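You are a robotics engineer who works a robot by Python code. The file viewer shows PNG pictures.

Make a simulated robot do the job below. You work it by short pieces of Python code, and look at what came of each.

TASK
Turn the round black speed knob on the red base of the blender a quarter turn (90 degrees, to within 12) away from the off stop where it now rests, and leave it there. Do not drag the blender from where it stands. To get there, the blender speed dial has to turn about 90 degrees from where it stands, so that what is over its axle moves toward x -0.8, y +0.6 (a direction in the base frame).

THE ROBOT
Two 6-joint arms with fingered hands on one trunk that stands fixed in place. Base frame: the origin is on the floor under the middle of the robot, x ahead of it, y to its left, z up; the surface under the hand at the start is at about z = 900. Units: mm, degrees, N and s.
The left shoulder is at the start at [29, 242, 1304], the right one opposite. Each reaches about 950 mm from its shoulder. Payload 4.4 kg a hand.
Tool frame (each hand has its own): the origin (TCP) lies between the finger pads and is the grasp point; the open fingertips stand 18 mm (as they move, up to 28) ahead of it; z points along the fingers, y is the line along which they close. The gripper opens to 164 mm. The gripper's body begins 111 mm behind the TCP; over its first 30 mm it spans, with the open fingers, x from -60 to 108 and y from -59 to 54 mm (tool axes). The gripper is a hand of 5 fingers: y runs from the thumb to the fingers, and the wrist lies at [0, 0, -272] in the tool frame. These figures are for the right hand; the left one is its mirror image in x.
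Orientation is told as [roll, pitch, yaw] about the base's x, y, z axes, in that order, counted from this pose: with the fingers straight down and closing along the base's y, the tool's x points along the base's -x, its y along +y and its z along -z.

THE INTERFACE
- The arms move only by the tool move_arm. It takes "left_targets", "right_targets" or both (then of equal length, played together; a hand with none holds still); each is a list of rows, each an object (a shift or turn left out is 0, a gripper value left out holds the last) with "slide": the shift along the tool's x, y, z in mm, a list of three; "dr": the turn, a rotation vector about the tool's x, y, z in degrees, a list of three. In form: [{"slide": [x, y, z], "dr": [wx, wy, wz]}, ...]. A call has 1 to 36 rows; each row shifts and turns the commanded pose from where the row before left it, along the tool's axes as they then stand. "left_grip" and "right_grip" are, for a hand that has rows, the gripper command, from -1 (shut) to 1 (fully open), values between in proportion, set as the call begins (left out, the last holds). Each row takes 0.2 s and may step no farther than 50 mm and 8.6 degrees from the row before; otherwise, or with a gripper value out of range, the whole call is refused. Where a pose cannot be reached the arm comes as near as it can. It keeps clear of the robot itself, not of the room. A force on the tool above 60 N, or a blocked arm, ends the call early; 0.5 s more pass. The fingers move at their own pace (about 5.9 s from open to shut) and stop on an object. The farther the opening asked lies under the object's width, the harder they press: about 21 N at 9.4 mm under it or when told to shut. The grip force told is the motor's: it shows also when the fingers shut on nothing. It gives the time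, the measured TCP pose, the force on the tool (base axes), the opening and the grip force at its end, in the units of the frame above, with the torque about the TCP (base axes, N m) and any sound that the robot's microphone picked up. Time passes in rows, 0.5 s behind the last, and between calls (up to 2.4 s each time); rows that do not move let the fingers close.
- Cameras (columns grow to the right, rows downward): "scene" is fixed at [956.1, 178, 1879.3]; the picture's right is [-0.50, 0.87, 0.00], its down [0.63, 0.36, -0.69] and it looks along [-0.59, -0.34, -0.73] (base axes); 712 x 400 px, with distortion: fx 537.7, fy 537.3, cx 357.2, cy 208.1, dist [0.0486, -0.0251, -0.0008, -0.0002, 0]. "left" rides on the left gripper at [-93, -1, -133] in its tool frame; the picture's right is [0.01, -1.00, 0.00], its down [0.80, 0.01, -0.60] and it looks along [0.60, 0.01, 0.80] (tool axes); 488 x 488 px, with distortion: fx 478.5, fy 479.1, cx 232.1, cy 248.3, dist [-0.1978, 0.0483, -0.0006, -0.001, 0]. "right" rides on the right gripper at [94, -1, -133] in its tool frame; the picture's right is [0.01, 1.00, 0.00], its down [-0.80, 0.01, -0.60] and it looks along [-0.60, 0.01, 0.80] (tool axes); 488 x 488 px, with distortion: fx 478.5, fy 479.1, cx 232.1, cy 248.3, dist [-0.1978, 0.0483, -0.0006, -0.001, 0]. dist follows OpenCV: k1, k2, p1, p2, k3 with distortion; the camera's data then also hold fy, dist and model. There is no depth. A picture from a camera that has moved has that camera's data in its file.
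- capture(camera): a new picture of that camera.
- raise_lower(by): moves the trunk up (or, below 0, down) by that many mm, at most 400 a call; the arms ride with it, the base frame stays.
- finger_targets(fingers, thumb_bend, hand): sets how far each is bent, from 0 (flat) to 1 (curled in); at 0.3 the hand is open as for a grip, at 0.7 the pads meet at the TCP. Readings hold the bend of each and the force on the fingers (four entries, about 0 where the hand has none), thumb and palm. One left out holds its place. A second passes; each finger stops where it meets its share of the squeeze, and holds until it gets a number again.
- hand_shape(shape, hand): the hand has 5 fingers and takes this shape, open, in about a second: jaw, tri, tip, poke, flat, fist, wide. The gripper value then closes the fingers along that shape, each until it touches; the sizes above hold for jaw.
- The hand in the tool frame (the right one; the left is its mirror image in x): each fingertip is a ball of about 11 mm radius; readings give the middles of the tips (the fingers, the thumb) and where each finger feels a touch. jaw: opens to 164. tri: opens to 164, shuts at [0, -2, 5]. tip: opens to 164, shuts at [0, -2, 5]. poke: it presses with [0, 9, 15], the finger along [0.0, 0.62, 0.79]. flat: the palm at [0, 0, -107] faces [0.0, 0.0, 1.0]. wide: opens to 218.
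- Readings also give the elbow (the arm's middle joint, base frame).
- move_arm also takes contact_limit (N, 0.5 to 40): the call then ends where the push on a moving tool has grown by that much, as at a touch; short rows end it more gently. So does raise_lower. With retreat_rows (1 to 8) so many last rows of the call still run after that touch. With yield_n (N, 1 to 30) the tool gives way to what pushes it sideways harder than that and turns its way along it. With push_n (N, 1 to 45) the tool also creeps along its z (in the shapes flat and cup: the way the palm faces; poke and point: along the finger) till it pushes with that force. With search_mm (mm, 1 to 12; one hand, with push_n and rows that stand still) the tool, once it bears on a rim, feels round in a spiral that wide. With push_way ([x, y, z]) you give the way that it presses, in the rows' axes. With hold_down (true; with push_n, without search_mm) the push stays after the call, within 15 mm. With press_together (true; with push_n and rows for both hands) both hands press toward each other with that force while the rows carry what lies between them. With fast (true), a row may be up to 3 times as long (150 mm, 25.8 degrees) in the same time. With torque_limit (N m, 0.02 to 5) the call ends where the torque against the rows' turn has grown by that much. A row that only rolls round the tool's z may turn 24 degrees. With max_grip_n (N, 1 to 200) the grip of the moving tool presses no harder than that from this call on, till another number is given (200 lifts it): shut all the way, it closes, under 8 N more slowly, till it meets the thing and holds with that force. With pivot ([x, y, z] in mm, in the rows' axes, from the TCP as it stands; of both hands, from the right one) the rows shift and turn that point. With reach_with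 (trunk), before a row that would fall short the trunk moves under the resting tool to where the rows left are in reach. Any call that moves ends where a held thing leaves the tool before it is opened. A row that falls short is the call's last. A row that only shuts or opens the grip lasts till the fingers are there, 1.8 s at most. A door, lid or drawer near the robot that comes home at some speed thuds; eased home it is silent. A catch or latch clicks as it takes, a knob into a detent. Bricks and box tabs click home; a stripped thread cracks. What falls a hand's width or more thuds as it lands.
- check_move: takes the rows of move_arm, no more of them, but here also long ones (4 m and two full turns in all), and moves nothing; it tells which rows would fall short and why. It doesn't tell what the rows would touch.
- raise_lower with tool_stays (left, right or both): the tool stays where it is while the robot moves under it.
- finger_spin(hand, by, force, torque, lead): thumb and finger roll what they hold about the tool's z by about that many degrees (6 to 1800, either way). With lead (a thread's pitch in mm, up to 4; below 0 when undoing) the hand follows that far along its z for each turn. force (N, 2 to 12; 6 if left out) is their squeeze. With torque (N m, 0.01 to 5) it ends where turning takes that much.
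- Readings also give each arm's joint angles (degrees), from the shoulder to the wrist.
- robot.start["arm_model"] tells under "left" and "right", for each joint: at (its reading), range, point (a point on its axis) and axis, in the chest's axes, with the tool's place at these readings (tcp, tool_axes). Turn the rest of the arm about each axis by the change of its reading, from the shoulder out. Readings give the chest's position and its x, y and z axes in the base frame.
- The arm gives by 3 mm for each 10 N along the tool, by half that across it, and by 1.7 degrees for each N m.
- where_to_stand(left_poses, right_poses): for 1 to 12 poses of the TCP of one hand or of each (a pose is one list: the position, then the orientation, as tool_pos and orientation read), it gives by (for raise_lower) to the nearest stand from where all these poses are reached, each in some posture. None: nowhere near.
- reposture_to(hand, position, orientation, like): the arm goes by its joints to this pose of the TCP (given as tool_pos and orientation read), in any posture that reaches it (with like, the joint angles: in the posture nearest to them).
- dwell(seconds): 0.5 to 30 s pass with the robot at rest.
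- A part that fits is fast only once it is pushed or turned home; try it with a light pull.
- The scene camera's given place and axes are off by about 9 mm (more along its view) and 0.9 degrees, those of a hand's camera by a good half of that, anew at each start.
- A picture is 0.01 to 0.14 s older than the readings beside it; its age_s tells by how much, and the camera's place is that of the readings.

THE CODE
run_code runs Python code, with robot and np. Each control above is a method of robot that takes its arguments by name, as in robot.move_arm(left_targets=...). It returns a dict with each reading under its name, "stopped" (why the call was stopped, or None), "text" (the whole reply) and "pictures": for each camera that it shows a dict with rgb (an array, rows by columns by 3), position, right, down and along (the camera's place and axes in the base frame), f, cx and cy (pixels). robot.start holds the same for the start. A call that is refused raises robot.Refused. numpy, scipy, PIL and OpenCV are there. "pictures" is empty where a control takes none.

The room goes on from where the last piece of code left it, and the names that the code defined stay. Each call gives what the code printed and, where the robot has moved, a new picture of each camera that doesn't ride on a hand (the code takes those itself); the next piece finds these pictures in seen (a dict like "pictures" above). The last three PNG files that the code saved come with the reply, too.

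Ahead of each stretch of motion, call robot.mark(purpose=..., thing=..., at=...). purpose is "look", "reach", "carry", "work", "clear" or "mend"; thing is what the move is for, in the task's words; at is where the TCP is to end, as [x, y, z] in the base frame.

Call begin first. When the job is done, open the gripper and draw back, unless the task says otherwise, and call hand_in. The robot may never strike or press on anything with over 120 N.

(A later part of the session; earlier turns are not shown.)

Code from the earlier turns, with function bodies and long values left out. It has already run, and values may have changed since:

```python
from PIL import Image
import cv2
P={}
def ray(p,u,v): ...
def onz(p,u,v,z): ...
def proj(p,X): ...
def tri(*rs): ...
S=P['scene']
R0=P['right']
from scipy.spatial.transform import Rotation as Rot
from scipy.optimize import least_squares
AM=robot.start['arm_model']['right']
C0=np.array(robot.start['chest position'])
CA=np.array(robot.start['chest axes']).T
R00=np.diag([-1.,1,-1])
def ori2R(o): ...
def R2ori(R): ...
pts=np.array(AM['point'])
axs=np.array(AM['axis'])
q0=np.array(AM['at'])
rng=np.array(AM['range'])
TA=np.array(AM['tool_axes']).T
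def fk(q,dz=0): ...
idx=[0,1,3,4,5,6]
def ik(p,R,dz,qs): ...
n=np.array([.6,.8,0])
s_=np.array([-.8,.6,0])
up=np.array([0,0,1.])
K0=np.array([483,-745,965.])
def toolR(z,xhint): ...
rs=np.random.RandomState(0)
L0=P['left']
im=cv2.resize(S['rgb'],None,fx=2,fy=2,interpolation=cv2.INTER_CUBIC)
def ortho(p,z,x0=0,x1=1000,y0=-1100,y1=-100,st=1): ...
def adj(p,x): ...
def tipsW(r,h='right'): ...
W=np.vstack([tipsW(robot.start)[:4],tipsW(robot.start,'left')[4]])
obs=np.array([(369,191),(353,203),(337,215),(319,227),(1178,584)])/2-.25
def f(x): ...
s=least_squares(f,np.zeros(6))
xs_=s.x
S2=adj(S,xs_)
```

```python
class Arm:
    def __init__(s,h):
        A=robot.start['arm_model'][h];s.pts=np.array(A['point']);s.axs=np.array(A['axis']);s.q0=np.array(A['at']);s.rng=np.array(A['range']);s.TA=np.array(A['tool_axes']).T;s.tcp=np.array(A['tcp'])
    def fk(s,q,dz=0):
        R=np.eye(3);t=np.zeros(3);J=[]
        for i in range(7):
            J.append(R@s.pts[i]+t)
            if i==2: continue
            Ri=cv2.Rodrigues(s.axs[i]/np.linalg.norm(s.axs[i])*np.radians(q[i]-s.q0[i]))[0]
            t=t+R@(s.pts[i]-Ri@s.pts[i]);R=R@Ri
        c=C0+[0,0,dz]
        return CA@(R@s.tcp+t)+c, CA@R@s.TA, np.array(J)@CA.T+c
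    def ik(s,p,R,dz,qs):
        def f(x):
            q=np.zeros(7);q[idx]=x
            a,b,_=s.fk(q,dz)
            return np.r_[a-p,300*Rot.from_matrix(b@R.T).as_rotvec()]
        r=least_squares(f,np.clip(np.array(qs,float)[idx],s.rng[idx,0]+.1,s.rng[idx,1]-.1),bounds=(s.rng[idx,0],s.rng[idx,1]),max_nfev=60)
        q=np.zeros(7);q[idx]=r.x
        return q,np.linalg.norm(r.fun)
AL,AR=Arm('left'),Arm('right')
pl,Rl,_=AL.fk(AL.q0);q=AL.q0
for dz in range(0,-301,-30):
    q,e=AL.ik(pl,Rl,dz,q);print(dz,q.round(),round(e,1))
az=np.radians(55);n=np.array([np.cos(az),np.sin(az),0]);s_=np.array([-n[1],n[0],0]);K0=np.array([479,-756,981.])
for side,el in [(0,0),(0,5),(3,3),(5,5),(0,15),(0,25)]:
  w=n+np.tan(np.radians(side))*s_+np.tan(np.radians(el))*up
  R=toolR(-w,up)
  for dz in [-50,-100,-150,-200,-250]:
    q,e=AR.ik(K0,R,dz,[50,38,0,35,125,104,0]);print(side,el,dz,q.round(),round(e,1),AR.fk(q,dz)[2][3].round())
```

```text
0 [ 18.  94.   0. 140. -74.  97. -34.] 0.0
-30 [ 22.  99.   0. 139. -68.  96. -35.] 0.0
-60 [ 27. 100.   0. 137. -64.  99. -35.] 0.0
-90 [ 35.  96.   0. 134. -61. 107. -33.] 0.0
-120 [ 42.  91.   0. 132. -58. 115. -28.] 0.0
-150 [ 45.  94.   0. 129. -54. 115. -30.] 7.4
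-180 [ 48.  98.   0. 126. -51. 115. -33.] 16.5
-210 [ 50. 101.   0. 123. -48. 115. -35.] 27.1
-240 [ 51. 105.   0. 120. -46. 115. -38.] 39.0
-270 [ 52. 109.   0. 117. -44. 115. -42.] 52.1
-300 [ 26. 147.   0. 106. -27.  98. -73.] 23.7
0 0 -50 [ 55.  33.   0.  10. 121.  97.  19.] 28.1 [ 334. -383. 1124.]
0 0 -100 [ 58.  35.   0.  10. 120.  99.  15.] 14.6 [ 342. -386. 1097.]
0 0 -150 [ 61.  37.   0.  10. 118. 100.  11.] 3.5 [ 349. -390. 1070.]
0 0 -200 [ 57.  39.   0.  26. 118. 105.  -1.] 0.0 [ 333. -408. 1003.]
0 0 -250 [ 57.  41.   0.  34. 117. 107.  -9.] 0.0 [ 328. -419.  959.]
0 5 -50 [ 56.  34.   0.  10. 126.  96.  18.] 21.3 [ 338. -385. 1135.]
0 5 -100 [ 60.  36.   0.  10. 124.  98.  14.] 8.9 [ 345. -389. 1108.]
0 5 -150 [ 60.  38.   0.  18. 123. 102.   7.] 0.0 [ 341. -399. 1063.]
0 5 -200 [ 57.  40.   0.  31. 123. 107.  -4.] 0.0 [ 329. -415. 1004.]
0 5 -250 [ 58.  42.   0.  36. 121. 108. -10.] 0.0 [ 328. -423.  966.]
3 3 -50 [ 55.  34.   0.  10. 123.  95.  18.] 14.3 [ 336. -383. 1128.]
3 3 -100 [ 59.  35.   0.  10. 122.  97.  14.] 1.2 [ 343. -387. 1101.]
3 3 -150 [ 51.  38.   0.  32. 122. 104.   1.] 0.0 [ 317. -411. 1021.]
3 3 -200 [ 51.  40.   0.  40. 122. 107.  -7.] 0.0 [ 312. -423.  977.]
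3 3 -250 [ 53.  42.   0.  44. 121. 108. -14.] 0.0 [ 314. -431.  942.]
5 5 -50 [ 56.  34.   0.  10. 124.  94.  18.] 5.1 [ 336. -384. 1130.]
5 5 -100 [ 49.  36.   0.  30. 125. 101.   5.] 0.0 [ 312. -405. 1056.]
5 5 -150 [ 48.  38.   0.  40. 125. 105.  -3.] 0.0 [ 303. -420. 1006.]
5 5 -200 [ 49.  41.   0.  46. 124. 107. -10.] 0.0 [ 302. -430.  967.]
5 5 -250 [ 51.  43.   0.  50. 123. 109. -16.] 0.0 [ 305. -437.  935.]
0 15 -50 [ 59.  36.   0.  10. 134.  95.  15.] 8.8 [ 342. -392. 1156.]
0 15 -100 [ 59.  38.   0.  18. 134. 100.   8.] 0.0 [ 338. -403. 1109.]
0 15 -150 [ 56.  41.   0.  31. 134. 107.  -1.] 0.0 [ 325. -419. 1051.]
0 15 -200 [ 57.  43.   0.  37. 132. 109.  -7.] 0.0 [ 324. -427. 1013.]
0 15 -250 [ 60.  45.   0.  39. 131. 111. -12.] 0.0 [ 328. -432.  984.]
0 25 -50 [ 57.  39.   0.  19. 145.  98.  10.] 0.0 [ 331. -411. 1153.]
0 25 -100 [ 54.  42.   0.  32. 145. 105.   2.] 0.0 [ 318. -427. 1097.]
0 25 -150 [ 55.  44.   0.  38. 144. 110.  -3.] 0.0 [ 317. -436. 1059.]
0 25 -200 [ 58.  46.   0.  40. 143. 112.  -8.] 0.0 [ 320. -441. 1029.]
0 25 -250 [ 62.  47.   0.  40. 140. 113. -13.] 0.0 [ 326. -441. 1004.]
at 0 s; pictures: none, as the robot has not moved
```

```python
Image.fromarray(S['rgb']).crop((0,255,340,400)).resize((1700,725),Image.LANCZOS).save('sc.png')
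for z in [1050,1080,1110]:
    Q=np.array([onz(S2,u/2,v/2,z) for u,v in [(462,617),(490,635),(510,665),(518,700),(512,740),(495,775),(475,797)]])
    r=least_squares(lambda x:np.linalg.norm(Q[:,:2]-x[:2],axis=1)-x[2],[700,-260,100]);print(z,r.x,r.fun)
for z in [900,925]: print([onz(S2,u/2,v/2,z) for u,v in [(524,718),(538,750),(546,798)]])
for z in [1170,1200,1230]: print(z,onz(S2,494/2,618/2,z))
```

```text
1050 [ 707.2  -296.4   111.47] [ 0.08  0.24 -0.57 -0.11  0.28  0.74 -0.66]
1080 [ 716.15 -279.36  107.45] [ 0.08  0.24 -0.55 -0.11  0.27  0.72 -0.64]
1110 [ 725.11 -262.33  103.42] [ 0.08  0.23 -0.53 -0.1   0.26  0.69 -0.61]
[array([ 593.14, -261.58,  900.  ]), array([ 613.6 , -228.99,  900.  ]), array([ 648.62, -193.41,  900.  ])]
[array([ 602.36, -250.45,  925.  ]), array([ 622.3 , -218.69,  925.  ]), array([ 656.43, -184.02,  925.  ])]
1170 [ 636.27 -213.41 1170.  ]
1200 [ 649.73 -197.01 1200.  ]
1230 [ 663.19 -180.6  1230.  ]
at 0 s; pictures: sc.png
```

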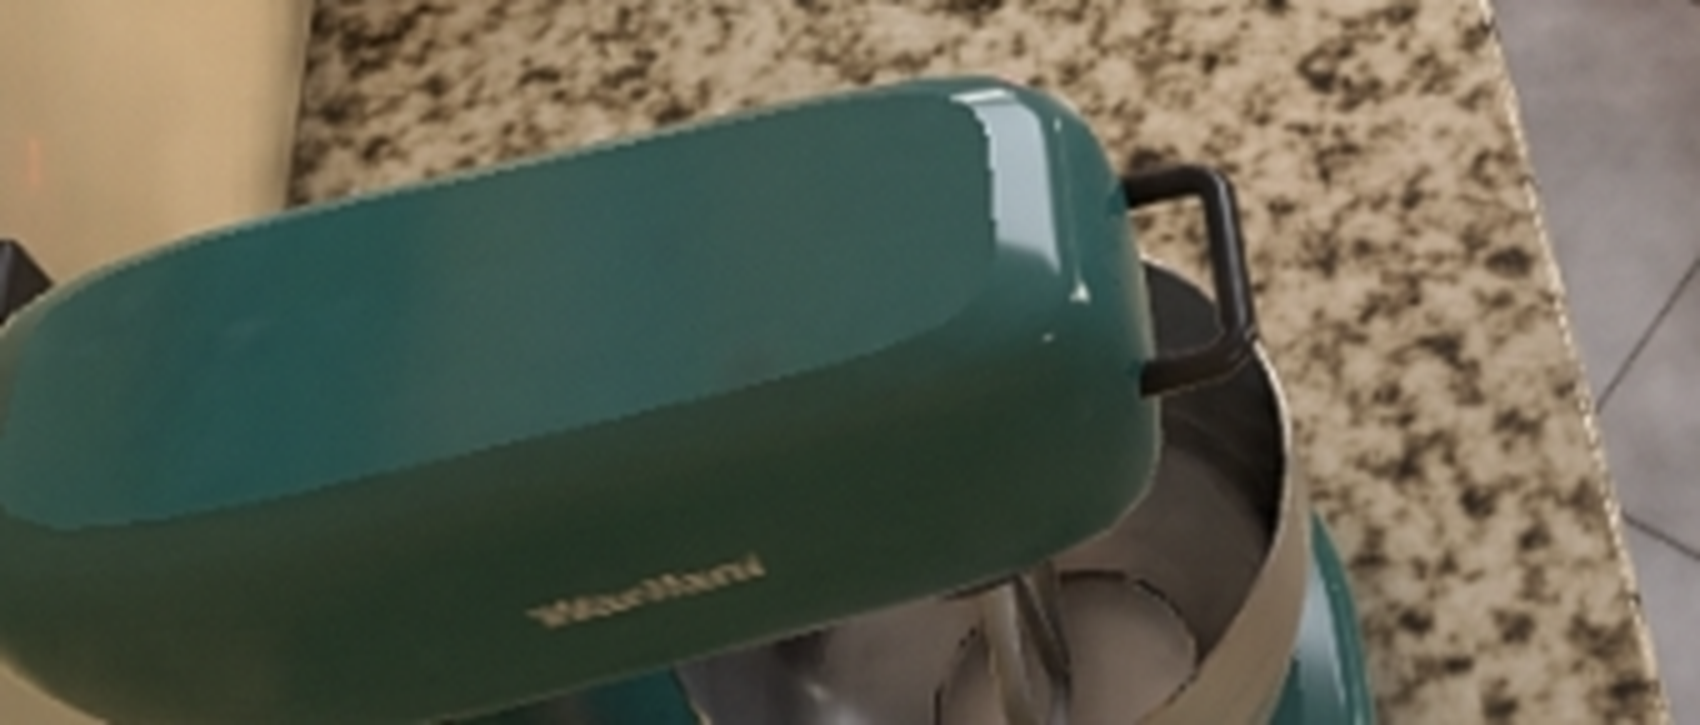

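```python
def pose_R(side,el,roll):
    # roll: angle of tool y from up toward s_ (clockwise as seen from the front)
    w=n+np.tan(np.radians(side))*s_+np.tan(np.radians(el))*up
    return toolR(-w,up)@Rot.from_euler('z',roll-90,degrees=True).as_matrix()
def rows_from(p,R,poses):
    rows=[]
    for p2,R2 in poses:
        rows.append({'slide':(R.T@(p2-p)).tolist(),'dr':Rot.from_matrix(R.T@R2).as_rotvec(degrees=True).tolist()});p,R=p2,R2
    return rows
def slerp(Ra,Rb,t): return Ra@Rot.from_rotvec(Rot.from_matrix(Ra.T@Rb).as_rotvec()*t).as_matrix()
def bez(Pn,t):
    Pn=np.array(Pn,float)
    while len(Pn)>1: Pn=Pn[:-1]*(1-t)+Pn[1:]*t
    return Pn[0]
HP=[]
for t in np.linspace(0,1,6):
    for x in [-60,-20,20,60]: HP.append([x,54+51*t,-111+129*t])
    for x in [-15,15]: HP.append([x,-59-52*t,-111+129*t])
HP+=[[108,y,z] for y in(-22,22) for z in(-111,-160)]+[[x,y,z] for x in(-64,64) for y in(-59,54) for z in(-111,-173)]+[[x,y,28] for x in(-54,0,54) for y in(-50,50)]
HP=np.array(HP,float)
def segd(Q,a,b):
    a=np.array(a,float);b=np.array(b,float);t=np.clip((Q-a)@(b-a)/((b-a)@(b-a)),0,1);return np.linalg.norm(Q-a-t[:,None]*(b-a),axis=1)
def clear(p,R,J):
    Q=HP@R.T+p;A=np.vstack([np.linspace(J[3],J[5],8),np.linspace(J[5],p-170*R[:,2],4)])
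    o={}
    for k,(a,b,r) in dict(jar=([420,-843,1080],[420,-843,1250],80),handle=([336,-783,1135],[330,-783,1220],14),head=([690,-260,1170],[870,-450,1170],80),bowl=([710,-290,900],[710,-290,1060],115)).items():
        o[k]=round(min(segd(Q,a,b).min(),segd(A,a,b).min()-50)-r)
    return o
pc=np.array(robot.start['right_tool_pos']);Rc=ori2R(robot.start['right_orientation'])
p1=K0+58*n+10*s_+130*up;R1=pose_R(15,25,50)
w0=pc-272*Rc[:,2];w1=p1-272*R1[:,2]
N=22;poses=[];q=AR.q0
for i in range(1,N+1):
    t=i/N;u=0.5*t+0.5*(3*t*t-2*t**3)
    w=bez([w0,[225,-690,1395],[400,-470,1330],w1],u)
    v=np.clip((t-.12)/.88,0,1);v=0.4*v+0.6*(3*v*v-2*v**3)
    R=slerp(Rc,R1,v);p=w+272*R[:,2];poses.append((p,R))
    q,e=AR.ik(p,R,0,q);J=AR.fk(q)[2]
    print(i,p.round(),q.round(),round(e,1),J[3].round(),clear(p,R,J))
rows=rows_from(pc,Rc,poses)
print(max(np.linalg.norm(r['slide']) for r in rows),max(np.linalg.norm(r['dr']) for r in rows))
print(robot.check_move(right_targets=rows)['text'])
```

```text
1 [ 230. -854. 1117.] [-16. 104.   0.  43. -69.  90.  40.] 0.0 [  42. -587. 1380.] {'jar': 53, 'handle': 26, 'head': 551, 'bowl': 508}
2 [ 231. -837. 1117.] [-33. 111.   0.  46. -51.  83.  39.] 7.0 [  51. -576. 1414.] {'jar': 56, 'handle': 22, 'head': 538, 'bowl': 495}
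3 [ 231. -818. 1116.] [-31. 111.   0.  48. -53.  85.  41.] 18.0 [  52. -576. 1414.] {'jar': 48, 'handle': 27, 'head': 526, 'bowl': 482}
4 [ 225. -798. 1116.] [-29. 111.   0.  51. -57.  87.  42.] 29.1 [  52. -576. 1415.] {'jar': 43, 'handle': 45, 'head': 520, 'bowl': 475}
5 [ 219. -778. 1115.] [-27. 111.   0.  55. -61.  89.  43.] 39.3 [  53. -576. 1416.] {'jar': 40, 'handle': 38, 'head': 515, 'bowl': 470}
6 [ 213. -758. 1113.] [-25. 111.   0.  60. -66.  91.  44.] 47.6 [  53. -575. 1417.] {'jar': 41, 'handle': 17, 'head': 510, 'bowl': 468}
7 [ 209. -738. 1113.] [-22. 111.   0.  67. -71.  93.  46.] 52.7 [  53. -575. 1418.] {'jar': 45, 'handle': 13, 'head': 490, 'bowl': 467}
8 [ 207. -720. 1112.] [-20. 111.   0.  74. -75.  95.  48.] 53.6 [  53. -575. 1419.] {'jar': 52, 'handle': 33, 'head': 468, 'bowl': 458}
9 [ 209. -705. 1112.] [-18. 111.   0.  81. -80.  98.  50.] 49.3 [  54. -575. 1419.] {'jar': 71, 'handle': 48, 'head': 430, 'bowl': 435}
10 [ 214. -692. 1113.] [-17. 111.   0.  88. -83. 100.  51.] 40.0 [  54. -574. 1420.] {'jar': 73, 'handle': 44, 'head': 397, 'bowl': 402}
11 [ 223. -682. 1114.] [-15. 111.   0.  94. -87. 102.  50.] 25.9 [  54. -574. 1420.] {'jar': 67, 'handle': 42, 'head': 370, 'bowl': 376}
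12 [ 238. -675. 1116.] [-14. 111.   0.  99. -90. 104.  48.] 7.9 [  54. -574. 1421.] {'jar': 59, 'handle': 32, 'head': 349, 'bowl': 358}
13 [ 256. -671. 1118.] [-30. 129.   0.  99. -79.  87.  43.] 0.0 [ 108. -523. 1498.] {'jar': 46, 'handle': 32, 'head': 321, 'bowl': 331}
14 [ 279. -670. 1120.] [-40. 142.   0.  97. -72.  78.  37.] 0.0 [ 164. -477. 1522.] {'jar': 34, 'handle': 43, 'head': 286, 'bowl': 297}
15 [ 306. -671. 1121.] [-43. 147.   0.  96. -72.  75.  32.] 12.0 [ 187. -456. 1527.] {'jar': 27, 'handle': 25, 'head': 266, 'bowl': 273}
16 [ 336. -673. 1122.] [-42. 147.   0.  97. -77.  74.  28.] 36.7 [ 185. -455. 1530.] {'jar': 29, 'handle': 34, 'head': 264, 'bowl': 247}
17 [ 367. -677. 1122.] [-41. 147.   0.  98. -81.  72.  24.] 60.2 [ 183. -454. 1531.] {'jar': 18, 'handle': 52, 'head': 252, 'bowl': 224}
18 [ 399. -682. 1122.] [-41. 147.   0.  99. -86.  70.  20.] 81.8 [ 183. -454. 1532.] {'jar': 18, 'handle': 45, 'head': 234, 'bowl': 204}
19 [ 429. -688. 1120.] [-41. 147.   0.  99. -90.  68.  16.] 101.1 [ 183. -454. 1531.] {'jar': 30, 'handle': 48, 'head': 215, 'bowl': 187}
20 [ 458. -693. 1117.] [-42. 147.   0.  99. -94.  65.  13.] 118.0 [ 184. -455. 1530.] {'jar': 20, 'handle': 60, 'head': 197, 'bowl': 174}
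21 [ 483. -698. 1114.] [-42. 147.   0.  98. -98.  63.  11.] 132.3 [ 186. -455. 1528.] {'jar': 21, 'handle': 78, 'head': 183, 'bowl': 164}
22 [ 504. -703. 1111.] [ -43.  147.    0.   98. -101.   60.    9.] 143.9 [ 188. -456. 1526.] {'jar': 18, 'handle': 89, 'head': 171, 'bowl': 158}
32.12712597031056 8.20938166742355
right hand would fall short: row 2, 3, 4, 5, 6, 7, 8, 14, 15, 16, 17, 18, 19, 20, 21, 22 (row 2: the arm can't take that pose from this posture; short by 16.0 mm and 0.0 degrees; another posture of the arm reaches the last pose; with reach_with the robot looks for a place from which the rows are in reach)
right fingertips at the last pose, as now bent (base frame): [[443.0, -727.0, 1194.0], [429.0, -712.0, 1174.0], [415.0, -697.0, 1154.0], [401.0, -682.0, 1134.0], [576.0, -705.0, 1055.0]]
at 0 s; pictures: scene
```

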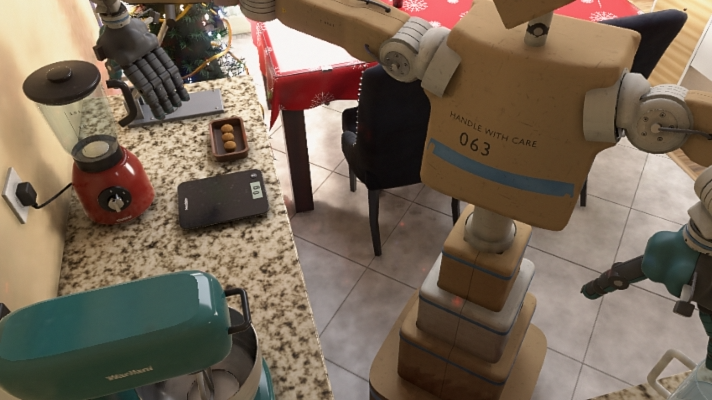

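```python
from scipy.optimize import minimize
HP=[]
for t in np.linspace(0,1,8):
    for x in [-58,-30,0,30,58]: HP+= [[x,54+51*t,-111+129*t],[x,28+54*t,-111+129*t]]
    for x in [-15,15]: HP+= [[x,-59-52*t,-111+129*t],[x,-30-54*t,-111+129*t]]
HP+=[[108,y,z] for y in(-22,22) for z in(-111,-160)]+[[x,y,z] for x in(-64,0,64) for y in(-59,-30,0,27,54) for z in(-111,-140,-173)]
HP=np.array(HP,float)
OB=dict(jar=([420,-843,1080],[420,-843,1250],78),base=([420,-843,900],[420,-843,960],100),handle=([336,-783,1135],[330,-783,1220],14),head=([690,-260,1170],[870,-450,1170],80),bowl=([710,-290,900],[710,-290,1060],115))
def clear(p,R,J):
    Q=HP@R.T+p;A=np.vstack([np.linspace(J[3],J[5],8),np.linspace(J[5],p-170*R[:,2],4)])
    return np.array([min(segd(Q,a,b).min(),segd(A,a,b).min()-50)-r for a,b,r in OB.values()]+[Q[:,2].min()-930])
p1=K0+65*n+10*s_+125*up;R1=pose_R(15,20,50)
q1,e=AR.ik(p1,R1,0,[50,40,0,45,135,105,-40]);print(q1,e)
off0=pc-AR.fk(AR.q0)[0]
def jpath(x,ts):
    a=np.zeros(7);b=np.zeros(7);a[idx]=x[:6];b[idx]=x[6:]
    return [bez([AR.q0,AR.q0+(q1-AR.q0)/3+a,AR.q0+(q1-AR.q0)*2/3+b,q1],t) for t in ts]
ts=np.linspace(0,1,21)
def res(x):
    qs=jpath(x,ts);F=[AR.fk(q) for q in qs];o=[x*.15]
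    for i in range(1,len(ts)):
        p,R,J=F[i];c=clear(p+off0*(1-ts[i]),R,J)
        o+= [(p-F[i-1][0])*.5,Rot.from_matrix(F[i-1][1].T@R).as_rotvec(degrees=True)*2,np.maximum(0,min(28+i*8,50)-c)*2,np.maximum(0,qs[i][[1,5]]-[100-2*i,110])*5]
    return np.concatenate(o)
r=least_squares(res,np.zeros(12),diff_step=None,max_nfev=30);xo=r.x;print(xo)
for t,q in zip(ts,jpath(xo,ts)):
    p,R,J=AR.fk(q);print(round(t,2),p.round(),R[:,2],q.round(),J[3].round(),clear(p+off0*(1-t),R,J).round())
```

```text
[ 41.29  36.71   0.    63.97 137.63 110.96 -52.16] 9.224441909011682e-13
[  64.41   48.34    3.35  -30.35   93.52  241.78  -82.59  -64.14   76.22
  -43.88 -177.56   24.12]
0.0 [ 226. -864. 1120.] [ 0. -0. -1.] [ -6. 100.   0.  39. -78.  94.  38.] [  48. -590. 1364.] [ 48.  99.  32. 561. 520. 168.]
0.05 [ 279. -788. 1193.] [ 0.1   0.19 -0.98] [  4. 103.   0.  41. -72. 106.  67.] [  58. -585. 1386.] [ 19. 147.  20. 461. 441. 218.]
0.1 [ 311. -724. 1244.] [ 0.15  0.34 -0.93] [ 12. 104.   0.  45. -65. 113.  89.] [  63. -582. 1395.] [ 39. 169.  31. 407. 404. 252.]
0.15 [ 337. -669. 1272.] [ 0.18  0.47 -0.86] [ 17. 103.   0.  48. -58. 117. 105.] [  68. -583. 1392.] [ 43. 189.  38. 365. 372. 268.]
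0.2 [ 365. -617. 1283.] [ 0.19  0.59 -0.78] [ 20. 100.   0.  53. -51. 116. 115.] [  75. -585. 1378.] [ 46. 206.  76. 321. 336. 269.]
0.25 [ 396. -564. 1284.] [ 0.2   0.72 -0.67] [ 21.  96.   0.  58. -43. 113. 121.] [  86. -588. 1355.] [ 53. 229. 112. 275. 296. 259.]
0.3 [ 427. -509. 1282.] [ 0.2   0.84 -0.51] [ 21.  90.   0.  63. -35. 107. 122.] [  96. -589. 1324.] [ 69. 263. 132. 234. 261. 246.]
0.35 [ 454. -456. 1283.] [ 0.2   0.94 -0.29] [ 19.  84.   0.  68. -27.  99. 120.] [ 105. -587. 1285.] [ 47. 257.  97. 204. 228. 239.]
0.4 [ 477. -413. 1289.] [ 0.22  0.98 -0.03] [ 17.  77.   0.  72. -18.  90. 114.] [ 109. -581. 1242.] [ 43. 225.  80. 174. 169. 245.]
0.45 [ 498. -389. 1299.] [0.27 0.93 0.25] [ 14.  70.   0.  77.  -8.  80. 104.] [ 109. -569. 1195.] [ 73. 187.  95. 120. 131. 258.]
0.5 [ 518. -388. 1305.] [0.34 0.79 0.5 ] [11. 63.  0. 81.  2. 71. 93.] [ 102. -552. 1150.] [111. 167. 128.  81. 111. 228.]
0.55 [ 538. -406. 1298.] [0.44 0.58 0.68] [ 8. 55.  0. 85. 12. 62. 79.] [  92. -530. 1108.] [150. 168. 163.  57.  96. 197.]
0.6 [ 556. -434. 1278.] [0.54 0.34 0.77] [ 5. 48.  0. 88. 24. 54. 64.] [  81. -504. 1072.] [189. 185. 205.  49.  82. 162.]
0.65 [ 569. -465. 1246.] [0.63 0.1  0.77] [ 3. 42.  0. 90. 35. 49. 48.] [  72. -477. 1043.] [203. 209. 243.  48.  70. 126.]
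0.7 [ 579. -495. 1211.] [ 0.67 -0.12  0.73] [ 3. 37.  0. 91. 48. 45. 31.] [  69. -451. 1021.] [190. 210. 248.  53.  67.  94.]
0.75 [ 586. -526. 1179.] [ 0.68 -0.32  0.66] [ 4. 32.  0. 90. 61. 45. 15.] [  74. -429. 1007.] [161. 207. 240.  70.  78.  69.]
0.8 [ 591. -562. 1154.] [ 0.64 -0.52  0.57] [ 6. 29.  0. 89. 75. 48. -2.] [  91. -413. 1000.] [131. 189. 212.  98.  94.  54.]
0.85 [ 592. -608. 1133.] [ 0.53 -0.72  0.46] [ 11.  28.   0.  85.  89.  56. -17.] [ 121. -404. 1003.] [ 95. 150. 179. 140.  87.  48.]
0.9 [ 584. -659. 1114.] [ 0.34 -0.9   0.27] [ 18.  29.   0.  80. 105.  69. -31.] [ 165. -403. 1019.] [ 60. 109. 144. 139.  86.  55.]
0.95 [ 558. -699. 1099.] [ 0.05 -1.    0.01] [ 28.  32.   0.  73. 121.  87. -43.] [ 220. -409. 1056.] [ 44.  83. 109. 102.  53.  83.]
1.0 [ 508. -697. 1106.] [-0.32 -0.89 -0.33] [ 41.  37.   0.  64. 138. 111. -52.] [ 279. -420. 1121.] [ 36. 108.  99.  75.  78.  92.]
at 0 s; pictures: none, as the robot has not moved
```

```python
rv1=Rot.from_matrix(Rc.T@R1).as_rotvec(degrees=True)
LW=AR.TA.T@(AR.tcp-AR.pts[5]);print(LW)
def cpath(x,ts):
    out=[]
    for t in ts:
        a=bez([AR.q0[[0,1,3]],x[0:3],x[3:6],q1[[0,1,3]]],t)
        J=AR.fk([a[0],a[1],0,a[2],0,0,0])[2]
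        R=Rc@Rot.from_rotvec(bez([[0,0,0],x[6:9],x[9:12],rv1],t),degrees=True).as_matrix()
        out.append((J[5]+R@LW+off0*(1-t),R,J,a))
    return out
x0=np.r_[-10,80,85,5,45,100,0,0,10,rv1*.6]
def res(x):
    F=cpath(x,ts);o=[(x-x0)*.3]
    for i in range(1,len(ts)):
        p,R,J,a=F[i];c=clear(p,R,J)
        o+= [(p-F[i-1][0])*.7,Rot.from_matrix(F[i-1][1].T@R).as_rotvec(degrees=True)*2,np.maximum(0,min(28+i*6,48)-c)*2,[max(0,a[1]-(100-2*i))*5]]
    return np.concatenate(o)
xo=least_squares(res,x0,max_nfev=30).x;print(xo)
N=26;tt=np.arange(1,N+1)/N;tt=.6*tt+.4*(3*tt**2-2*tt**3)
q=AR.q0;poses=[]
for p,R,J,a in cpath(xo,tt):
    q,e=AR.ik(p,R,0,q);poses.append((p,R));print(p.round(),R[:,2],q.round(),round(e,1),J[3].round(),clear(p,R,J).round())
rows=rows_from(pc,Rc,poses)
print(max(np.linalg.norm(r['slide']) for r in rows),max(np.linalg.norm(r['dr']) for r in rows))
print(robot.check_move(right_targets=rows)['text'])
```

```text
[  0.05   0.03 271.93]
[-60.5   96.85  62.73  -0.52  48.57 165.34  22.04 103.23 -28.14  15.44
  82.47 -90.65]
[ 194. -874. 1100.] [-0.13 -0.03 -0.99] [ -2.  97.   0.  39. -90.  97.  36.] 0.0 [  43. -591. 1360.] [ 64. 114.  51. 599. 552. 142.]
[ 158. -881. 1086.] [-0.26 -0.07 -0.96] [ -7.  96.   0.  41. -95.  97.  34.] 0.0 [  37. -591. 1356.] [ 79. 141.  63. 614. 589. 118.]
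[ 122. -888. 1073.] [-0.39 -0.11 -0.91] [-11.  96.   0.  45. -99.  97.  33.] 0.0 [  31. -592. 1350.] [ 81. 169.  80. 617. 599.  97.]
[  91. -894. 1062.] [-0.51 -0.16 -0.85] [ -16.   95.    0.   48. -105.   97.   32.] 0.0 [  23. -593. 1343.] [ 72. 174.  80. 614. 603.  80.]
[  64. -898. 1052.] [-0.61 -0.22 -0.76] [ -19.   94.    0.   53. -110.   97.   32.] 0.0 [  15. -594. 1335.] [ 67. 170.  61. 608. 591.  66.]
[  43. -898. 1043.] [-0.69 -0.28 -0.67] [ -22.   92.    0.   58. -117.   98.   32.] 0.0 [   7. -595. 1325.] [ 68. 154.  47. 594. 572.  57.]
[  30. -893. 1036.] [-0.74 -0.34 -0.58] [ -24.   90.    0.   64. -124.  100.   33.] 0.0 [  -2. -595. 1313.] [ 70. 140.  41. 576. 549.  50.]
[  25. -884. 1029.] [-0.77 -0.41 -0.49] [ -25.   87.    0.   69. -131.  103.   32.] 0.0 [ -11. -594. 1298.] [ 74. 128.  39. 555. 522.  46.]
[  28. -870. 1025.] [-0.78 -0.47 -0.41] [ -26.   85.    0.   75. -138.  107.   31.] 0.0 [ -19. -593. 1282.] [ 82. 120.  43. 529. 492.  45.]
[  39. -852. 1023.] [-0.77 -0.53 -0.34] [ -25.   82.    0.   81. -146.  112.   28.] 0.0 [ -24. -591. 1263.] [ 94. 116.  56. 499. 459.  48.]
[  57. -830. 1024.] [-0.75 -0.59 -0.29] [ -27.   81.    0.   89. -148.  115.   27.] 10.1 [ -27. -587. 1242.] [111. 117.  79. 466. 424.  47.]
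[  81. -806. 1028.] [-0.72 -0.65 -0.25] [ -31.   85.    0.   97. -145.  115.   28.] 27.8 [ -26. -582. 1219.] [113. 124.  80. 429. 387.  46.]
[ 108. -781. 1035.] [-0.68 -0.69 -0.22] [ -33.   91.    0.  104. -140.  115.   30.] 42.4 [ -20. -576. 1195.] [109. 129.  74. 392. 351.  48.]
[ 138. -758. 1046.] [-0.64 -0.74 -0.21] [ -34.   96.    0.  110. -136.  115.   30.] 53.8 [ -10. -568. 1170.] [110. 110.  78. 355. 316.  53.]
[ 169. -736. 1058.] [-0.6  -0.77 -0.2 ] [ -34.  101.    0.  115. -132.  115.   29.] 63.0 [   6. -559. 1147.] [106.  86.  77. 319. 284.  60.]
[ 201. -718. 1071.] [-0.56 -0.8  -0.21] [ -31.  104.    0.  118. -130.  115.   27.] 71.3 [  28. -548. 1126.] [ 83.  64.  86. 286. 255.  69.]
[ 234. -702. 1084.] [-0.52 -0.83 -0.22] [ -28.  106.    0.  120. -129.  115.   23.] 79.9 [  53. -536. 1108.] [ 63.  51.  87. 254. 229.  78.]
[ 266. -690. 1096.] [-0.48 -0.84 -0.24] [ -24.  106.    0.  122. -129.  115.   18.] 89.3 [  81. -522. 1095.] [ 49.  46.  78. 225. 206.  87.]
[ 300. -682. 1107.] [-0.45 -0.86 -0.25] [ -20.  105.    0.  122. -131.  115.   12.] 100.1 [ 111. -508. 1086.] [ 44.  48.  82. 198. 184.  96.]
[ 334. -677. 1115.] [-0.42 -0.87 -0.27] [ -15.  102.    0.  121. -135.  115.    5.] 112.0 [ 142. -493. 1082.] [ 47.  55.  76. 173. 164. 103.]
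[ 368. -674. 1122.] [-0.39 -0.87 -0.29] [  -9.   95.    0.  119. -142.  115.   -5.] 124.1 [ 171. -479. 1082.] [ 56.  64.  65. 150. 146. 108.]
[ 401. -675. 1125.] [-0.37 -0.88 -0.3 ] [   3.   77.    0.  110. -164.  115.  -27.] 129.6 [ 198. -465. 1086.] [ 65.  75.  65. 130. 128. 111.]
[ 433. -678. 1125.] [-0.35 -0.88 -0.31] [   8.   74.    0.  107. -164.  115.  -31.] 134.5 [ 223. -452. 1093.] [ 55.  87.  71. 112. 113. 111.]
[ 462. -683. 1122.] [-0.34 -0.88 -0.32] [  12.   72.    0.  104. -164.  115.  -34.] 140.8 [ 245. -440. 1102.] [ 46.  96.  84.  97.  99. 107.]
[ 488. -690. 1115.] [-0.33 -0.89 -0.33] [  16.   70.    0.  101. -164.  115.  -36.] 148.1 [ 263. -429. 1112.] [ 40. 103.  93.  84.  87. 101.]
[ 508. -697. 1106.] [-0.32 -0.89 -0.33] [  18.   69.    0.   99. -164.  115.  -38.] 155.9 [ 279. -420. 1121.] [ 36. 108.  99.  75.  78.  92.]
40.388579003987324 8.952669195009134
right hand would fall short: row 11, 12, 13, 14, 15, 16, 17, 18, 19, 20, 21, 22, 23, 24, 25, 26 (row 11: joint 5 at its end (1 is at the shoulder); short by 10.0 mm and 2.0 degrees; another posture of the arm reaches the last pose; with reach_with the robot looks for a place from which the rows are in reach)
right fingertips at the last pose, as now bent (base frame): [[450.0, -714.0, 1193.0], [435.0, -701.0, 1172.0], [421.0, -688.0, 1152.0], [406.0, -675.0, 1131.0], [579.0, -704.0, 1048.0]]
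at 0 s; pictures: scene
```

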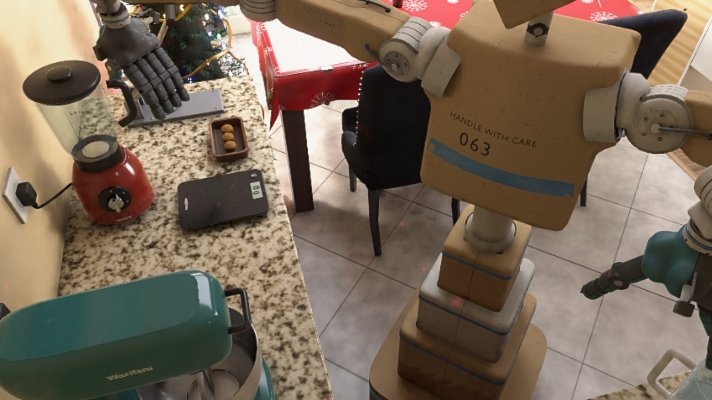

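```python
p1=K0+80*n+10*s_+125*up;R1=pose_R(15,18,-45)
q1,e=AR.ik(p1,R1,0,[41,37,0,64,-42,-110,40]);print(q1,e)
def res(x):
    qs=jpath(x,ts);F=[AR.fk(q) for q in qs];o=[x*.6]
    for i in range(1,len(ts)):
        p,R,J=F[i];c=clear(p+off0*(1-ts[i]),R,J)
        o+= [(p-F[i-1][0])*.7,Rot.from_matrix(F[i-1][1].T@R).as_rotvec(degrees=True)*2,np.maximum(0,min(28+i*6,50)-c)*2.5,np.maximum(0,np.abs(qs[i][[1,5]])-[100-2*i,111])*5,[max(0,1020-J[3][2])*2]]
    return np.concatenate(o)
best=[]
for x0 in [np.r_[-40,0,20,-20,50,0,-40,-10,40,0,20,0.],np.r_[-30,-10,40,-20,60,0,-20,-20,40,0,0,0.],np.r_[-30,0,30,0,70,0,-50,-10,60,0,20,0.]]:
    r=least_squares(res,x0,max_nfev=25);best.append((r.cost,r.x));print(r.cost,r.x)
xo=min(best,key=lambda a:a[0])[1]
for t,q in zip(ts,jpath(xo,ts)):
    p,R,J=AR.fk(q);print(round(t,2),p.round(),R[:,2],q.round(),J[3].round(),clear(p+off0*(1-t),R,J).round())
```

```text
[  42.43   34.45    0.     62.06  -46.18 -110.45   33.28] 2.8582094194229955e-12
29290.753959186535 [-84.15  12.05   0.1  120.72 126.61   4.26 -24.25   7.78  77.11  81.16
  37.97 -12.2 ]
29256.176529529454 [-81.66  12.83   3.83 118.39 131.01  19.54 -23.24   6.77  76.53  79.45
  29.04  -4.47]
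29349.626458520735 [-81.01  11.79  -6.69 116.14 127.33   0.98 -28.32   7.13  82.72  83.42
  42.99 -17.74]
0.0 [ 226. -864. 1120.] [ 0. -0. -1.] [ -6. 100.   0.  39. -78.  94.  38.] [  48. -590. 1364.] [ 48.  99.  32. 561. 520. 168.]
0.05 [ 215. -780. 1088.] [ 0.02  0.33 -0.95] [-15.  99.   0.  41. -60. 101.  41.] [  35. -592. 1352.] [ 61. 105.  35. 510. 466. 101.]
0.1 [ 215. -713. 1078.] [ 0.07  0.57 -0.82] [-22.  97.   0.  44. -44. 106.  42.] [  21. -594. 1341.] [ 70.  98.  43. 469. 432.  66.]
0.15 [ 223. -662. 1079.] [ 0.15  0.73 -0.66] [-27.  95.   0.  48. -31. 107.  44.] [   8. -594. 1331.] [ 76. 112.  49. 440. 409.  50.]
0.2 [ 241. -625. 1084.] [ 0.24  0.83 -0.5 ] [-30.  93.   0.  53. -19. 106.  44.] [  -5. -594. 1320.] [ 78. 110.  49. 417. 392.  45.]
0.25 [ 267. -598. 1089.] [ 0.35  0.87 -0.35] [-32.  90.   0.  57.  -9. 102.  45.] [ -16. -594. 1307.] [ 76. 105.  48. 395. 374.  46.]
0.3 [ 301. -580. 1093.] [ 0.47  0.86 -0.22] [-32.  87.   0.  62.  -2.  96.  45.] [ -25. -593. 1293.] [ 71.  95.  44. 374. 352.  49.]
0.35 [ 342. -567. 1096.] [ 0.58  0.81 -0.11] [-31.  85.   0.  67.   4.  87.  44.] [ -32. -591. 1277.] [ 64.  83.  43. 350. 326.  52.]
0.4 [ 388. -560. 1097.] [ 0.69  0.73 -0.03] [-29.  81.   0.  72.   8.  77.  43.] [ -34. -589. 1258.] [ 58.  70.  45. 323. 287.  54.]
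0.45 [ 437. -557. 1095.] [0.78 0.62 0.02] [-25.  78.   0.  77.  11.  65.  43.] [ -32. -585. 1237.] [ 57.  62.  57. 286. 248.  53.]
0.5 [ 488. -557. 1092.] [0.86 0.5  0.04] [-21.  75.   0.  81.  12.  52.  41.] [ -25. -581. 1214.] [ 61.  61.  65. 236. 211.  51.]
0.55 [ 538. -561. 1089.] [0.93 0.37 0.03] [-16.  71.   0.  84.  11.  37.  40.] [ -12. -575. 1190.] [ 70.  68.  78. 190. 166.  48.]
0.6 [ 585. -571. 1088.] [ 0.98  0.21 -0.  ] [-11.  67.   0.  87.   9.  22.  39.] [   7. -568. 1167.] [ 82.  82.  98. 149. 135.  46.]
0.65 [ 626. -588. 1090.] [ 1.    0.04 -0.04] [-4. 64.  0. 89.  6.  5. 38.] [  32. -558. 1145.] [ 94.  99. 125. 117. 127.  48.]
0.7 [ 657. -615. 1095.] [ 0.98 -0.16 -0.08] [  2.  60.   0.  90.   2. -12.  37.] [  63. -546. 1126.] [105. 118. 153.  99. 133.  55.]
0.75 [ 674. -648. 1103.] [ 0.92 -0.38 -0.12] [  9.  56.   0.  89.  -4. -29.  35.] [  99. -530. 1111.] [117. 136. 179. 100. 125.  63.]
0.8 [ 673. -684. 1110.] [ 0.78 -0.6  -0.17] [ 16.  51.   0.  87. -11. -46.  34.] [ 137. -511. 1102.] [118. 144. 190. 128. 124.  72.]
0.85 [ 652. -714. 1114.] [ 0.58 -0.79 -0.22] [ 23.  47.   0.  84. -18. -63.  34.] [ 177. -490. 1098.] [118. 109. 198. 141. 132.  78.]
0.9 [ 615. -728. 1113.] [ 0.31 -0.91 -0.28] [ 30.  43.   0.  78. -27. -79.  33.] [ 216. -465. 1101.] [ 89.  71. 196. 137. 125.  80.]
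0.95 [ 567. -719. 1108.] [-0.01 -0.95 -0.31] [ 36.  39.   0.  71. -36. -95.  33.] [ 253. -437. 1108.] [ 75.  62. 184.  97.  93.  81.]
1.0 [ 517. -685. 1106.] [-0.33 -0.9  -0.3 ] [  42.   34.    0.   62.  -46. -110.   33.] [ 286. -407. 1119.] [ 67. 100. 170.  57.  59.  86.]
at 0 s; pictures: none, as the robot has not moved
```

```python
wn=np.array([-1,1,0])/2**.5;wd=1433/2**.5   # wall: wn.X+wd=0
def onwall(u,v,o_=0):
    o,d=ray(S2,u,v);return o+d*(o_-wd-wn@o)/(wn@d)
print('wall',[onz(S2,u/2,v/2,900) for u,v in [(130,490),(115,590)]])
pg=onwall(25,192,20);pg2=onwall(0,312,25);print(pg,pg2,onwall(40,206,50))
OB['plug']=(pg,pg+wn*25-up*25,35);OB['plug2']=(pg2,pg2+wn*25-up*25,35)
def hp(op):
    H=HP.copy();k=np.clip((H[:,2]+111)/129,0,1)**1.5*(164-op)/2;H[:,1]-=np.sign(H[:,1])*k;H[:,2]+=k*.2;return H
def clear(p,R,J,op=164):
    Q=hp(op)@R.T+p;A=np.vstack([np.linspace(J[3],J[5],8),np.linspace(J[5],p-170*R[:,2],4)])
    return np.array([min(segd(Q,a,b).min(),segd(A,a,b).min()-50)-r for a,b,r in OB.values()]+[Q[:,2].min()-930,(Q@wn+wd).min()-40])
p1=K0+70*n+10*s_+125*up;R1=pose_R(15,16,-45)
q1,e=AR.ik(p1,R1,0,q1);print(q1,e)
def jpath(x,ts):
    c=[AR.q0]
    for k in range(3):
        a=np.zeros(7);a[idx]=x[6*k:6*k+6];c.append(AR.q0+(q1-AR.q0)*(k+1)/4+a)
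    return [bez(c+[q1],t) for t in ts]
opn=lambda t:max(70,164-t*130)
def res(x):
    qs=jpath(x,ts);F=[AR.fk(q) for q in qs];o=[x*.4]
    for i in range(1,len(ts)):
        p,R,J=F[i];c=clear(p+off0*(1-ts[i]),R,J,opn(ts[i]))
        o+= [(p-F[i-1][0])*.9,Rot.from_matrix(F[i-1][1].T@R).as_rotvec(degrees=True)*2,np.maximum(0,min(28+i*7,55)-c)*3,np.maximum(0,np.abs(qs[i][[1,5]])-[100-2*i,111])*5,[max(0,1030-J[3][2])*2]]
    return np.concatenate(o)
x0=np.r_[.75*xo[:6],.5*(xo[:6]+xo[6:]),.75*xo[6:]]
r=least_squares(res,x0,max_nfev=40);x3=r.x;print(r.cost,x3)
for t,q in zip(ts,jpath(x3,ts)):
    p,R,J=AR.fk(q);print(round(t,2),p.round(),R[:,2],q.round(),J[3].round(),clear(p+off0*(1-t),R,J,opn(t)).round())
```

```text
wall [array([ 585.36, -845.74,  900.  ]), array([ 689.77, -741.59,  900.  ])]
[ 618.08 -786.64 1130.97] [ 819.93 -577.71 1131.11] [ 626.49 -735.79 1124.65]
[  41.24   34.8     0.     62.26  -47.44 -109.53   33.42] 4.895688011047345e-13
46519.419179946075 [-62.21   3.65 -25.27 106.59  61.41   2.   -76.19  28.52  51.61  78.61
 156.98   9.23   1.57 -15.7   93.84  97.35 -95.21 -21.91]
0.0 [ 226. -864. 1120.] [ 0. -0. -1.] [ -6. 100.   0.  39. -78.  94.  38.] [  48. -590. 1364.] [ 48.  99.  32. 561. 520. 277. 518. 168. 107.]
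0.05 [ 222. -811. 1084.] [ 0.14  0.27 -0.95] [-15.  98.   0.  37. -57.  96.  39.] [  33. -593. 1348.] [ 67. 104.  39. 527. 483. 275. 498. 101. 135.]
0.1 [ 224. -766. 1073.] [ 0.26  0.46 -0.85] [-23.  96.   0.  37. -40.  99.  39.] [  17. -594. 1337.] [ 82.  87.  50. 502. 461. 277. 486.  69. 159.]
0.15 [ 230. -729. 1074.] [ 0.36  0.59 -0.72] [-29.  94.   0.  39. -26. 100.  39.] [   1. -594. 1329.] [ 91.  79.  60. 482. 444. 279. 478.  57. 179.]
0.2 [ 243. -695. 1078.] [ 0.45  0.68 -0.58] [-34.  93.   0.  44. -14. 100.  39.] [ -12. -594. 1322.] [ 89.  80.  66. 463. 429. 279. 469.  54. 194.]
0.25 [ 262. -665. 1080.] [ 0.53  0.73 -0.43] [-37.  91.   0.  50.  -5.  97.  39.] [ -24. -593. 1314.] [ 82.  86.  60. 442. 411. 273. 453.  54. 206.]
0.3 [ 290. -638. 1080.] [ 0.6   0.74 -0.3 ] [-38.  88.   0.  56.   3.  92.  38.] [ -34. -592. 1304.] [ 72.  92.  51. 417. 388. 260. 428.  55. 215.]
0.35 [ 328. -613. 1078.] [ 0.68  0.71 -0.18] [-37.  86.   0.  64.   9.  84.  38.] [ -42. -590. 1290.] [ 64.  76.  49. 385. 355. 239. 394.  55. 220.]
0.4 [ 374. -591. 1074.] [ 0.76  0.64 -0.09] [-35.  83.   0.  72.  13.  73.  37.] [ -47. -588. 1272.] [ 64.  65.  52. 346. 312. 213. 349.  55. 217.]
0.45 [ 428. -570. 1069.] [ 0.84  0.54 -0.04] [-31.  79.   0.  80.  16.  59.  36.] [ -48. -585. 1249.] [ 71.  62.  65. 288. 251. 187. 297.  54. 210.]
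0.5 [ 484. -553. 1065.] [ 0.91  0.42 -0.03] [-26.  75.   0.  87.  18.  43.  34.] [ -42. -581. 1222.] [ 85.  71.  95. 227. 186. 168. 242.  53. 191.]
0.55 [ 537. -540. 1062.] [ 0.96  0.28 -0.06] [-20.  71.   0.  94.  18.  23.  33.] [ -28. -574. 1191.] [109.  94. 123. 171. 127. 158. 189.  52. 158.]
0.6 [ 584. -533. 1060.] [ 0.98  0.12 -0.13] [-13.  66.   0.  99.  17.   3.  31.] [  -6. -564. 1160.] [136. 126. 159. 127.  86. 156. 144.  53. 126.]
0.65 [ 618. -537. 1061.] [ 0.97 -0.06 -0.22] [ -5.  61.   0. 103.  15. -19.  30.] [  27. -551. 1130.] [162. 159. 197. 100.  72. 153. 109.  56.  98.]
0.7 [ 635. -549. 1065.] [ 0.91 -0.26 -0.32] [  3.  56.   0. 106.  12. -42.  28.] [  67. -533. 1106.] [183. 181. 223.  95.  82. 143.  85.  62.  73.]
0.75 [ 635. -569. 1069.] [ 0.79 -0.45 -0.42] [ 11.  51.   0. 106.   7. -63.  27.] [ 112. -511. 1090.] [192. 198. 239. 108.  64. 117.  70.  68.  58.]
0.8 [ 619. -589. 1073.] [ 0.61 -0.61 -0.51] [ 19.  46.   0. 103.   1. -82.  27.] [ 159. -487. 1084.] [201. 187. 246.  99.  64.  85.  69.  73.  55.]
0.85 [ 592. -606. 1077.] [ 0.37 -0.73 -0.58] [ 27.  42.   0.  98.  -7. -98.  27.] [ 202. -461. 1086.] [164. 163. 250.  90.  66.  60.  98.  79.  66.]
0.9 [ 562. -622. 1081.] [ 0.12 -0.8  -0.59] [  33.   38.    0.   90.  -18. -109.   28.] [ 239. -438. 1094.] [125. 145. 219.  93.  68.  54. 128.  86.  64.]
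0.95 [ 534. -647. 1089.] [-0.14 -0.85 -0.5 ] [  38.   36.    0.   78.  -31. -114.   30.] [ 265. -420. 1105.] [ 88. 124. 176.  71.  85.  45. 122.  96.  57.]
1.0 [ 511. -693. 1106.] [-0.33 -0.91 -0.27] [  41.   35.    0.   62.  -47. -110.   33.] [ 281. -411. 1115.] [ 50.  82. 142.  64.  60.  -3. 113. 115.  37.]
at 0 s; pictures: none, as the robot has not moved
```

```python
p1=K0+68*n+60*s_+128*up;R1=pose_R(25,16,-38)
q1,e=AR.ik(p1,R1,0,q1);print(q1,e)
r=least_squares(res,x3,max_nfev=40);x3=r.x;print(r.cost,x3)
td=np.linspace(0,1,201);F=[AR.fk(q) for q in jpath(x3,td)];qd=np.array(jpath(x3,td))
ds=[max(np.linalg.norm(F[i][0]-F[i-1][0])/45,np.degrees(Rot.from_matrix(F[i-1][1].T@F[i][1]).magnitude())/8,np.abs(qd[i]-qd[i-1]).max()/13) for i in range(1,201)]
cs=np.r_[0,np.cumsum(ds)];print(cs[-1])
N=int(np.ceil(cs[-1]))+2;wt=np.ones(N);wt[[0,-1]]=.35;wt[[1,-2]]=.7
tt=np.interp(np.cumsum(wt)/wt.sum()*cs[-1],cs,td);poses=[]
for i,(t,q) in enumerate(zip(tt,jpath(x3,tt))):
    p,R,J=AR.fk(q);R=Rot.from_matrix(R).as_matrix();p=p+off0*(1-t);poses.append((p,R));print(p.round(),R[:,2],q.round(),J[3].round(),clear(p,R,J,max(70,164-5.5*i)).round())
rows=rows_from(pc,Rc,poses)
print(N,max(np.linalg.norm(r['slide']) for r in rows),max(np.linalg.norm(r['dr']) for r in rows))
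print(robot.check_move(right_targets=rows)['text'])
```

```text
[  26.55   35.7     0.     89.77  -46.18 -112.33   31.04] 6.873445011122952e-11
26476.483511450813 [-61.35   8.7  -23.68 109.31  66.21  21.72 -51.59  11.22  19.81  59.06
 148.58   7.96 -14.89  14.61  71.95 110.26 -48.94  -7.76]
31.24894850448928
[ 230. -859. 1110.] [ 0.02  0.04 -1.  ] [ -8. 100.   0.  39. -75.  94.  39.] [  46. -590. 1362.] [ 50. 100.  31. 555. 512. 276. 513. 158. 113.]
[ 230. -842. 1100.] [ 0.05  0.12 -0.99] [-10. 100.   0.  38. -69.  95.  40.] [  42. -591. 1359.] [ 53. 101.  31. 544. 501. 273. 505. 137. 120.]
[ 229. -817. 1088.] [ 0.1   0.23 -0.97] [-14.  99.   0.  38. -60.  96.  41.] [  36. -592. 1354.] [ 59. 106.  33. 528. 484. 271. 495. 113. 131.]
[ 230. -793. 1080.] [ 0.16  0.34 -0.93] [-18.  98.   0.  38. -52.  98.  43.] [  29. -593. 1348.] [ 66.  98.  36. 513. 470. 270. 487.  93. 142.]
[ 231. -769. 1076.] [ 0.21  0.44 -0.87] [-22.  97.   0.  38. -43.  99.  44.] [  21. -593. 1343.] [ 73.  93.  40. 500. 458. 270. 480.  79. 155.]
[ 233. -745. 1074.] [ 0.27  0.53 -0.8 ] [-26.  96.   0.  39. -35. 100.  45.] [  13. -594. 1338.] [ 80.  89.  46. 487. 447. 270. 474.  69. 168.]
[ 236. -722. 1075.] [ 0.33  0.61 -0.72] [-29.  95.   0.  41. -26. 101.  46.] [   4. -594. 1332.] [ 86.  91.  51. 475. 437. 272. 469.  63. 181.]
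[ 242. -699. 1077.] [ 0.39  0.68 -0.62] [-32.  94.   0.  43. -18. 101.  47.] [  -6. -594. 1326.] [ 91.  96.  56. 464. 427. 272. 463.  60. 193.]
[ 252. -676. 1078.] [ 0.45  0.73 -0.51] [-34.  92.   0.  47. -11. 101.  47.] [ -16. -594. 1319.] [ 91. 102.  59. 450. 416. 270. 455.  59. 205.]
[ 269. -654. 1079.] [ 0.52  0.76 -0.39] [-36.  90.   0.  51.  -4.  98.  47.] [ -25. -593. 1310.] [ 85. 104.  57. 433. 400. 264. 441.  59. 214.]
[ 295. -631. 1078.] [ 0.59  0.76 -0.28] [-36.  88.   0.  57.   2.  93.  46.] [ -34. -592. 1299.] [ 77.  89.  51. 409. 378. 251. 418.  60. 221.]
[ 332. -609. 1075.] [ 0.66  0.73 -0.18] [-36.  85.   0.  64.   7.  85.  45.] [ -41. -590. 1286.] [ 71.  74.  48. 378. 347. 231. 384.  60. 224.]
[ 371. -590. 1072.] [ 0.73  0.67 -0.11] [-34.  83.   0.  71.  10.  76.  44.] [ -44. -589. 1272.] [ 69.  66.  50. 345. 312. 210. 346.  60. 222.]
[ 412. -573. 1069.] [ 0.79  0.61 -0.07] [-32.  81.   0.  77.  13.  65.  43.] [ -45. -587. 1258.] [ 71.  63.  55. 306. 269. 192. 308.  61. 216.]
[ 453. -559. 1066.] [ 0.85  0.53 -0.05] [-29.  79.   0.  83.  14.  53.  41.] [ -43. -585. 1242.] [ 77.  65.  75. 260. 221. 177. 268.  61. 207.]
[ 491. -547. 1064.] [ 0.9   0.43 -0.06] [-26.  76.   0.  88.  16.  41.  40.] [ -38. -582. 1227.] [ 90.  76.  93. 218. 176. 167. 230.  61. 186.]
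[ 524. -538. 1061.] [ 0.94  0.34 -0.09] [-22.  74.   0.  93.  16.  28.  39.] [ -31. -580. 1211.] [104.  92. 112. 184. 138. 162. 198.  60. 166.]
[ 552. -533. 1059.] [ 0.96  0.24 -0.12] [-19.  72.   0.  97.  16.  15.  37.] [ -23. -576. 1197.] [120. 109. 132. 157. 109. 159. 172.  60. 149.]
[ 573. -532. 1057.] [ 0.98  0.14 -0.17] [-16.  70.   0. 101.  16.   3.  36.] [ -12. -573. 1182.] [134. 127. 155. 137.  89. 158. 150.  58. 133.]
[ 589. -535. 1057.] [ 0.97  0.03 -0.22] [-12.  68.   0. 104.  15. -10.  35.] [  -0. -568. 1168.] [147. 144. 178. 125.  80. 155. 135.  57. 120.]
[ 599. -542. 1057.] [ 0.96 -0.08 -0.27] [ -9.  65.   0. 107.  14. -23.  34.] [  13. -563. 1155.] [159. 156. 191. 120.  80. 148. 125.  57. 108.]
[ 603. -553. 1059.] [ 0.93 -0.21 -0.32] [ -5.  63.   0. 109.  12. -35.  33.] [  28. -557. 1142.] [164. 163. 197. 122.  91. 135. 118.  59.  96.]
[ 602. -567. 1063.] [ 0.88 -0.33 -0.35] [ -2.  61.   0. 111.  10. -47.  32.] [  44. -550. 1130.] [165. 169. 202. 130. 107. 118. 113.  63.  86.]
[ 596. -583. 1067.] [ 0.81 -0.44 -0.38] [  2.  58.   0. 111.   7. -58.  32.] [  61. -542. 1119.] [165. 174. 205. 144. 105.  98. 108.  68.  79.]
[ 586. -600. 1073.] [ 0.73 -0.55 -0.4 ] [  5.  56.   0. 112.   4. -68.  31.] [  77. -534. 1110.] [165. 156. 202. 160. 106.  78. 109.  74.  75.]
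[ 572. -616. 1078.] [ 0.64 -0.65 -0.42] [  8.  54.   0. 111.   0. -77.  31.] [  94. -524. 1101.] [156. 136. 197. 158. 111.  63. 118.  80.  75.]
[ 557. -630. 1083.] [ 0.54 -0.73 -0.42] [ 11.  52.   0. 110.  -4. -86.  30.] [ 111. -514. 1094.] [133. 119. 194. 156. 115.  56. 135.  86.  78.]
[ 540. -643. 1088.] [ 0.43 -0.8  -0.43] [ 14.  49.   0. 109.  -9. -93.  30.] [ 128. -504. 1087.] [108. 105. 195. 157. 117.  57. 156.  91.  84.]
[ 523. -652. 1092.] [ 0.31 -0.85 -0.42] [ 17.  47.   0. 106. -15. -99.  30.] [ 144. -492. 1081.] [ 86.  95. 180. 159. 121.  58. 176.  95.  80.]
[ 507. -660. 1095.] [ 0.19 -0.89 -0.41] [  19.   44.    0.  103.  -21. -104.   30.] [ 161. -479. 1076.] [ 69.  90. 156. 154. 126.  55. 191.  99.  79.]
[ 491. -664. 1098.] [ 0.07 -0.92 -0.38] [  22.   42.    0.  100.  -28. -108.   30.] [ 177. -465. 1072.] [ 59.  89. 137. 137. 132.  50. 187. 102.  81.]
[ 478. -666. 1102.] [-0.05 -0.94 -0.33] [  24.   39.    0.   95.  -36. -111.   31.] [ 192. -449. 1068.] [ 54.  91. 122. 119. 116.  46. 184. 107.  84.]
[ 471. -666. 1106.] [-0.13 -0.95 -0.28] [  26.   37.    0.   92.  -43. -112.   31.] [ 203. -438. 1065.] [ 56.  91. 117. 105. 100.  47. 180. 111.  86.]
[ 469. -666. 1109.] [-0.17 -0.95 -0.25] [  27.   36.    0.   90.  -46. -112.   31.] [ 208. -432. 1064.] [ 58.  91. 116.  99.  91.  48. 176. 114.  88.]
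34 43.689890629764626 7.790187805714925
every row is in reach
right fingertips at the last pose, as now bent (base frame): [[551.0, -697.0, 1154.0], [528.0, -697.0, 1172.0], [505.0, -698.0, 1188.0], [482.0, -698.0, 1206.0], [409.0, -638.0, 1036.0]]
at 0 s; pictures: scene
```

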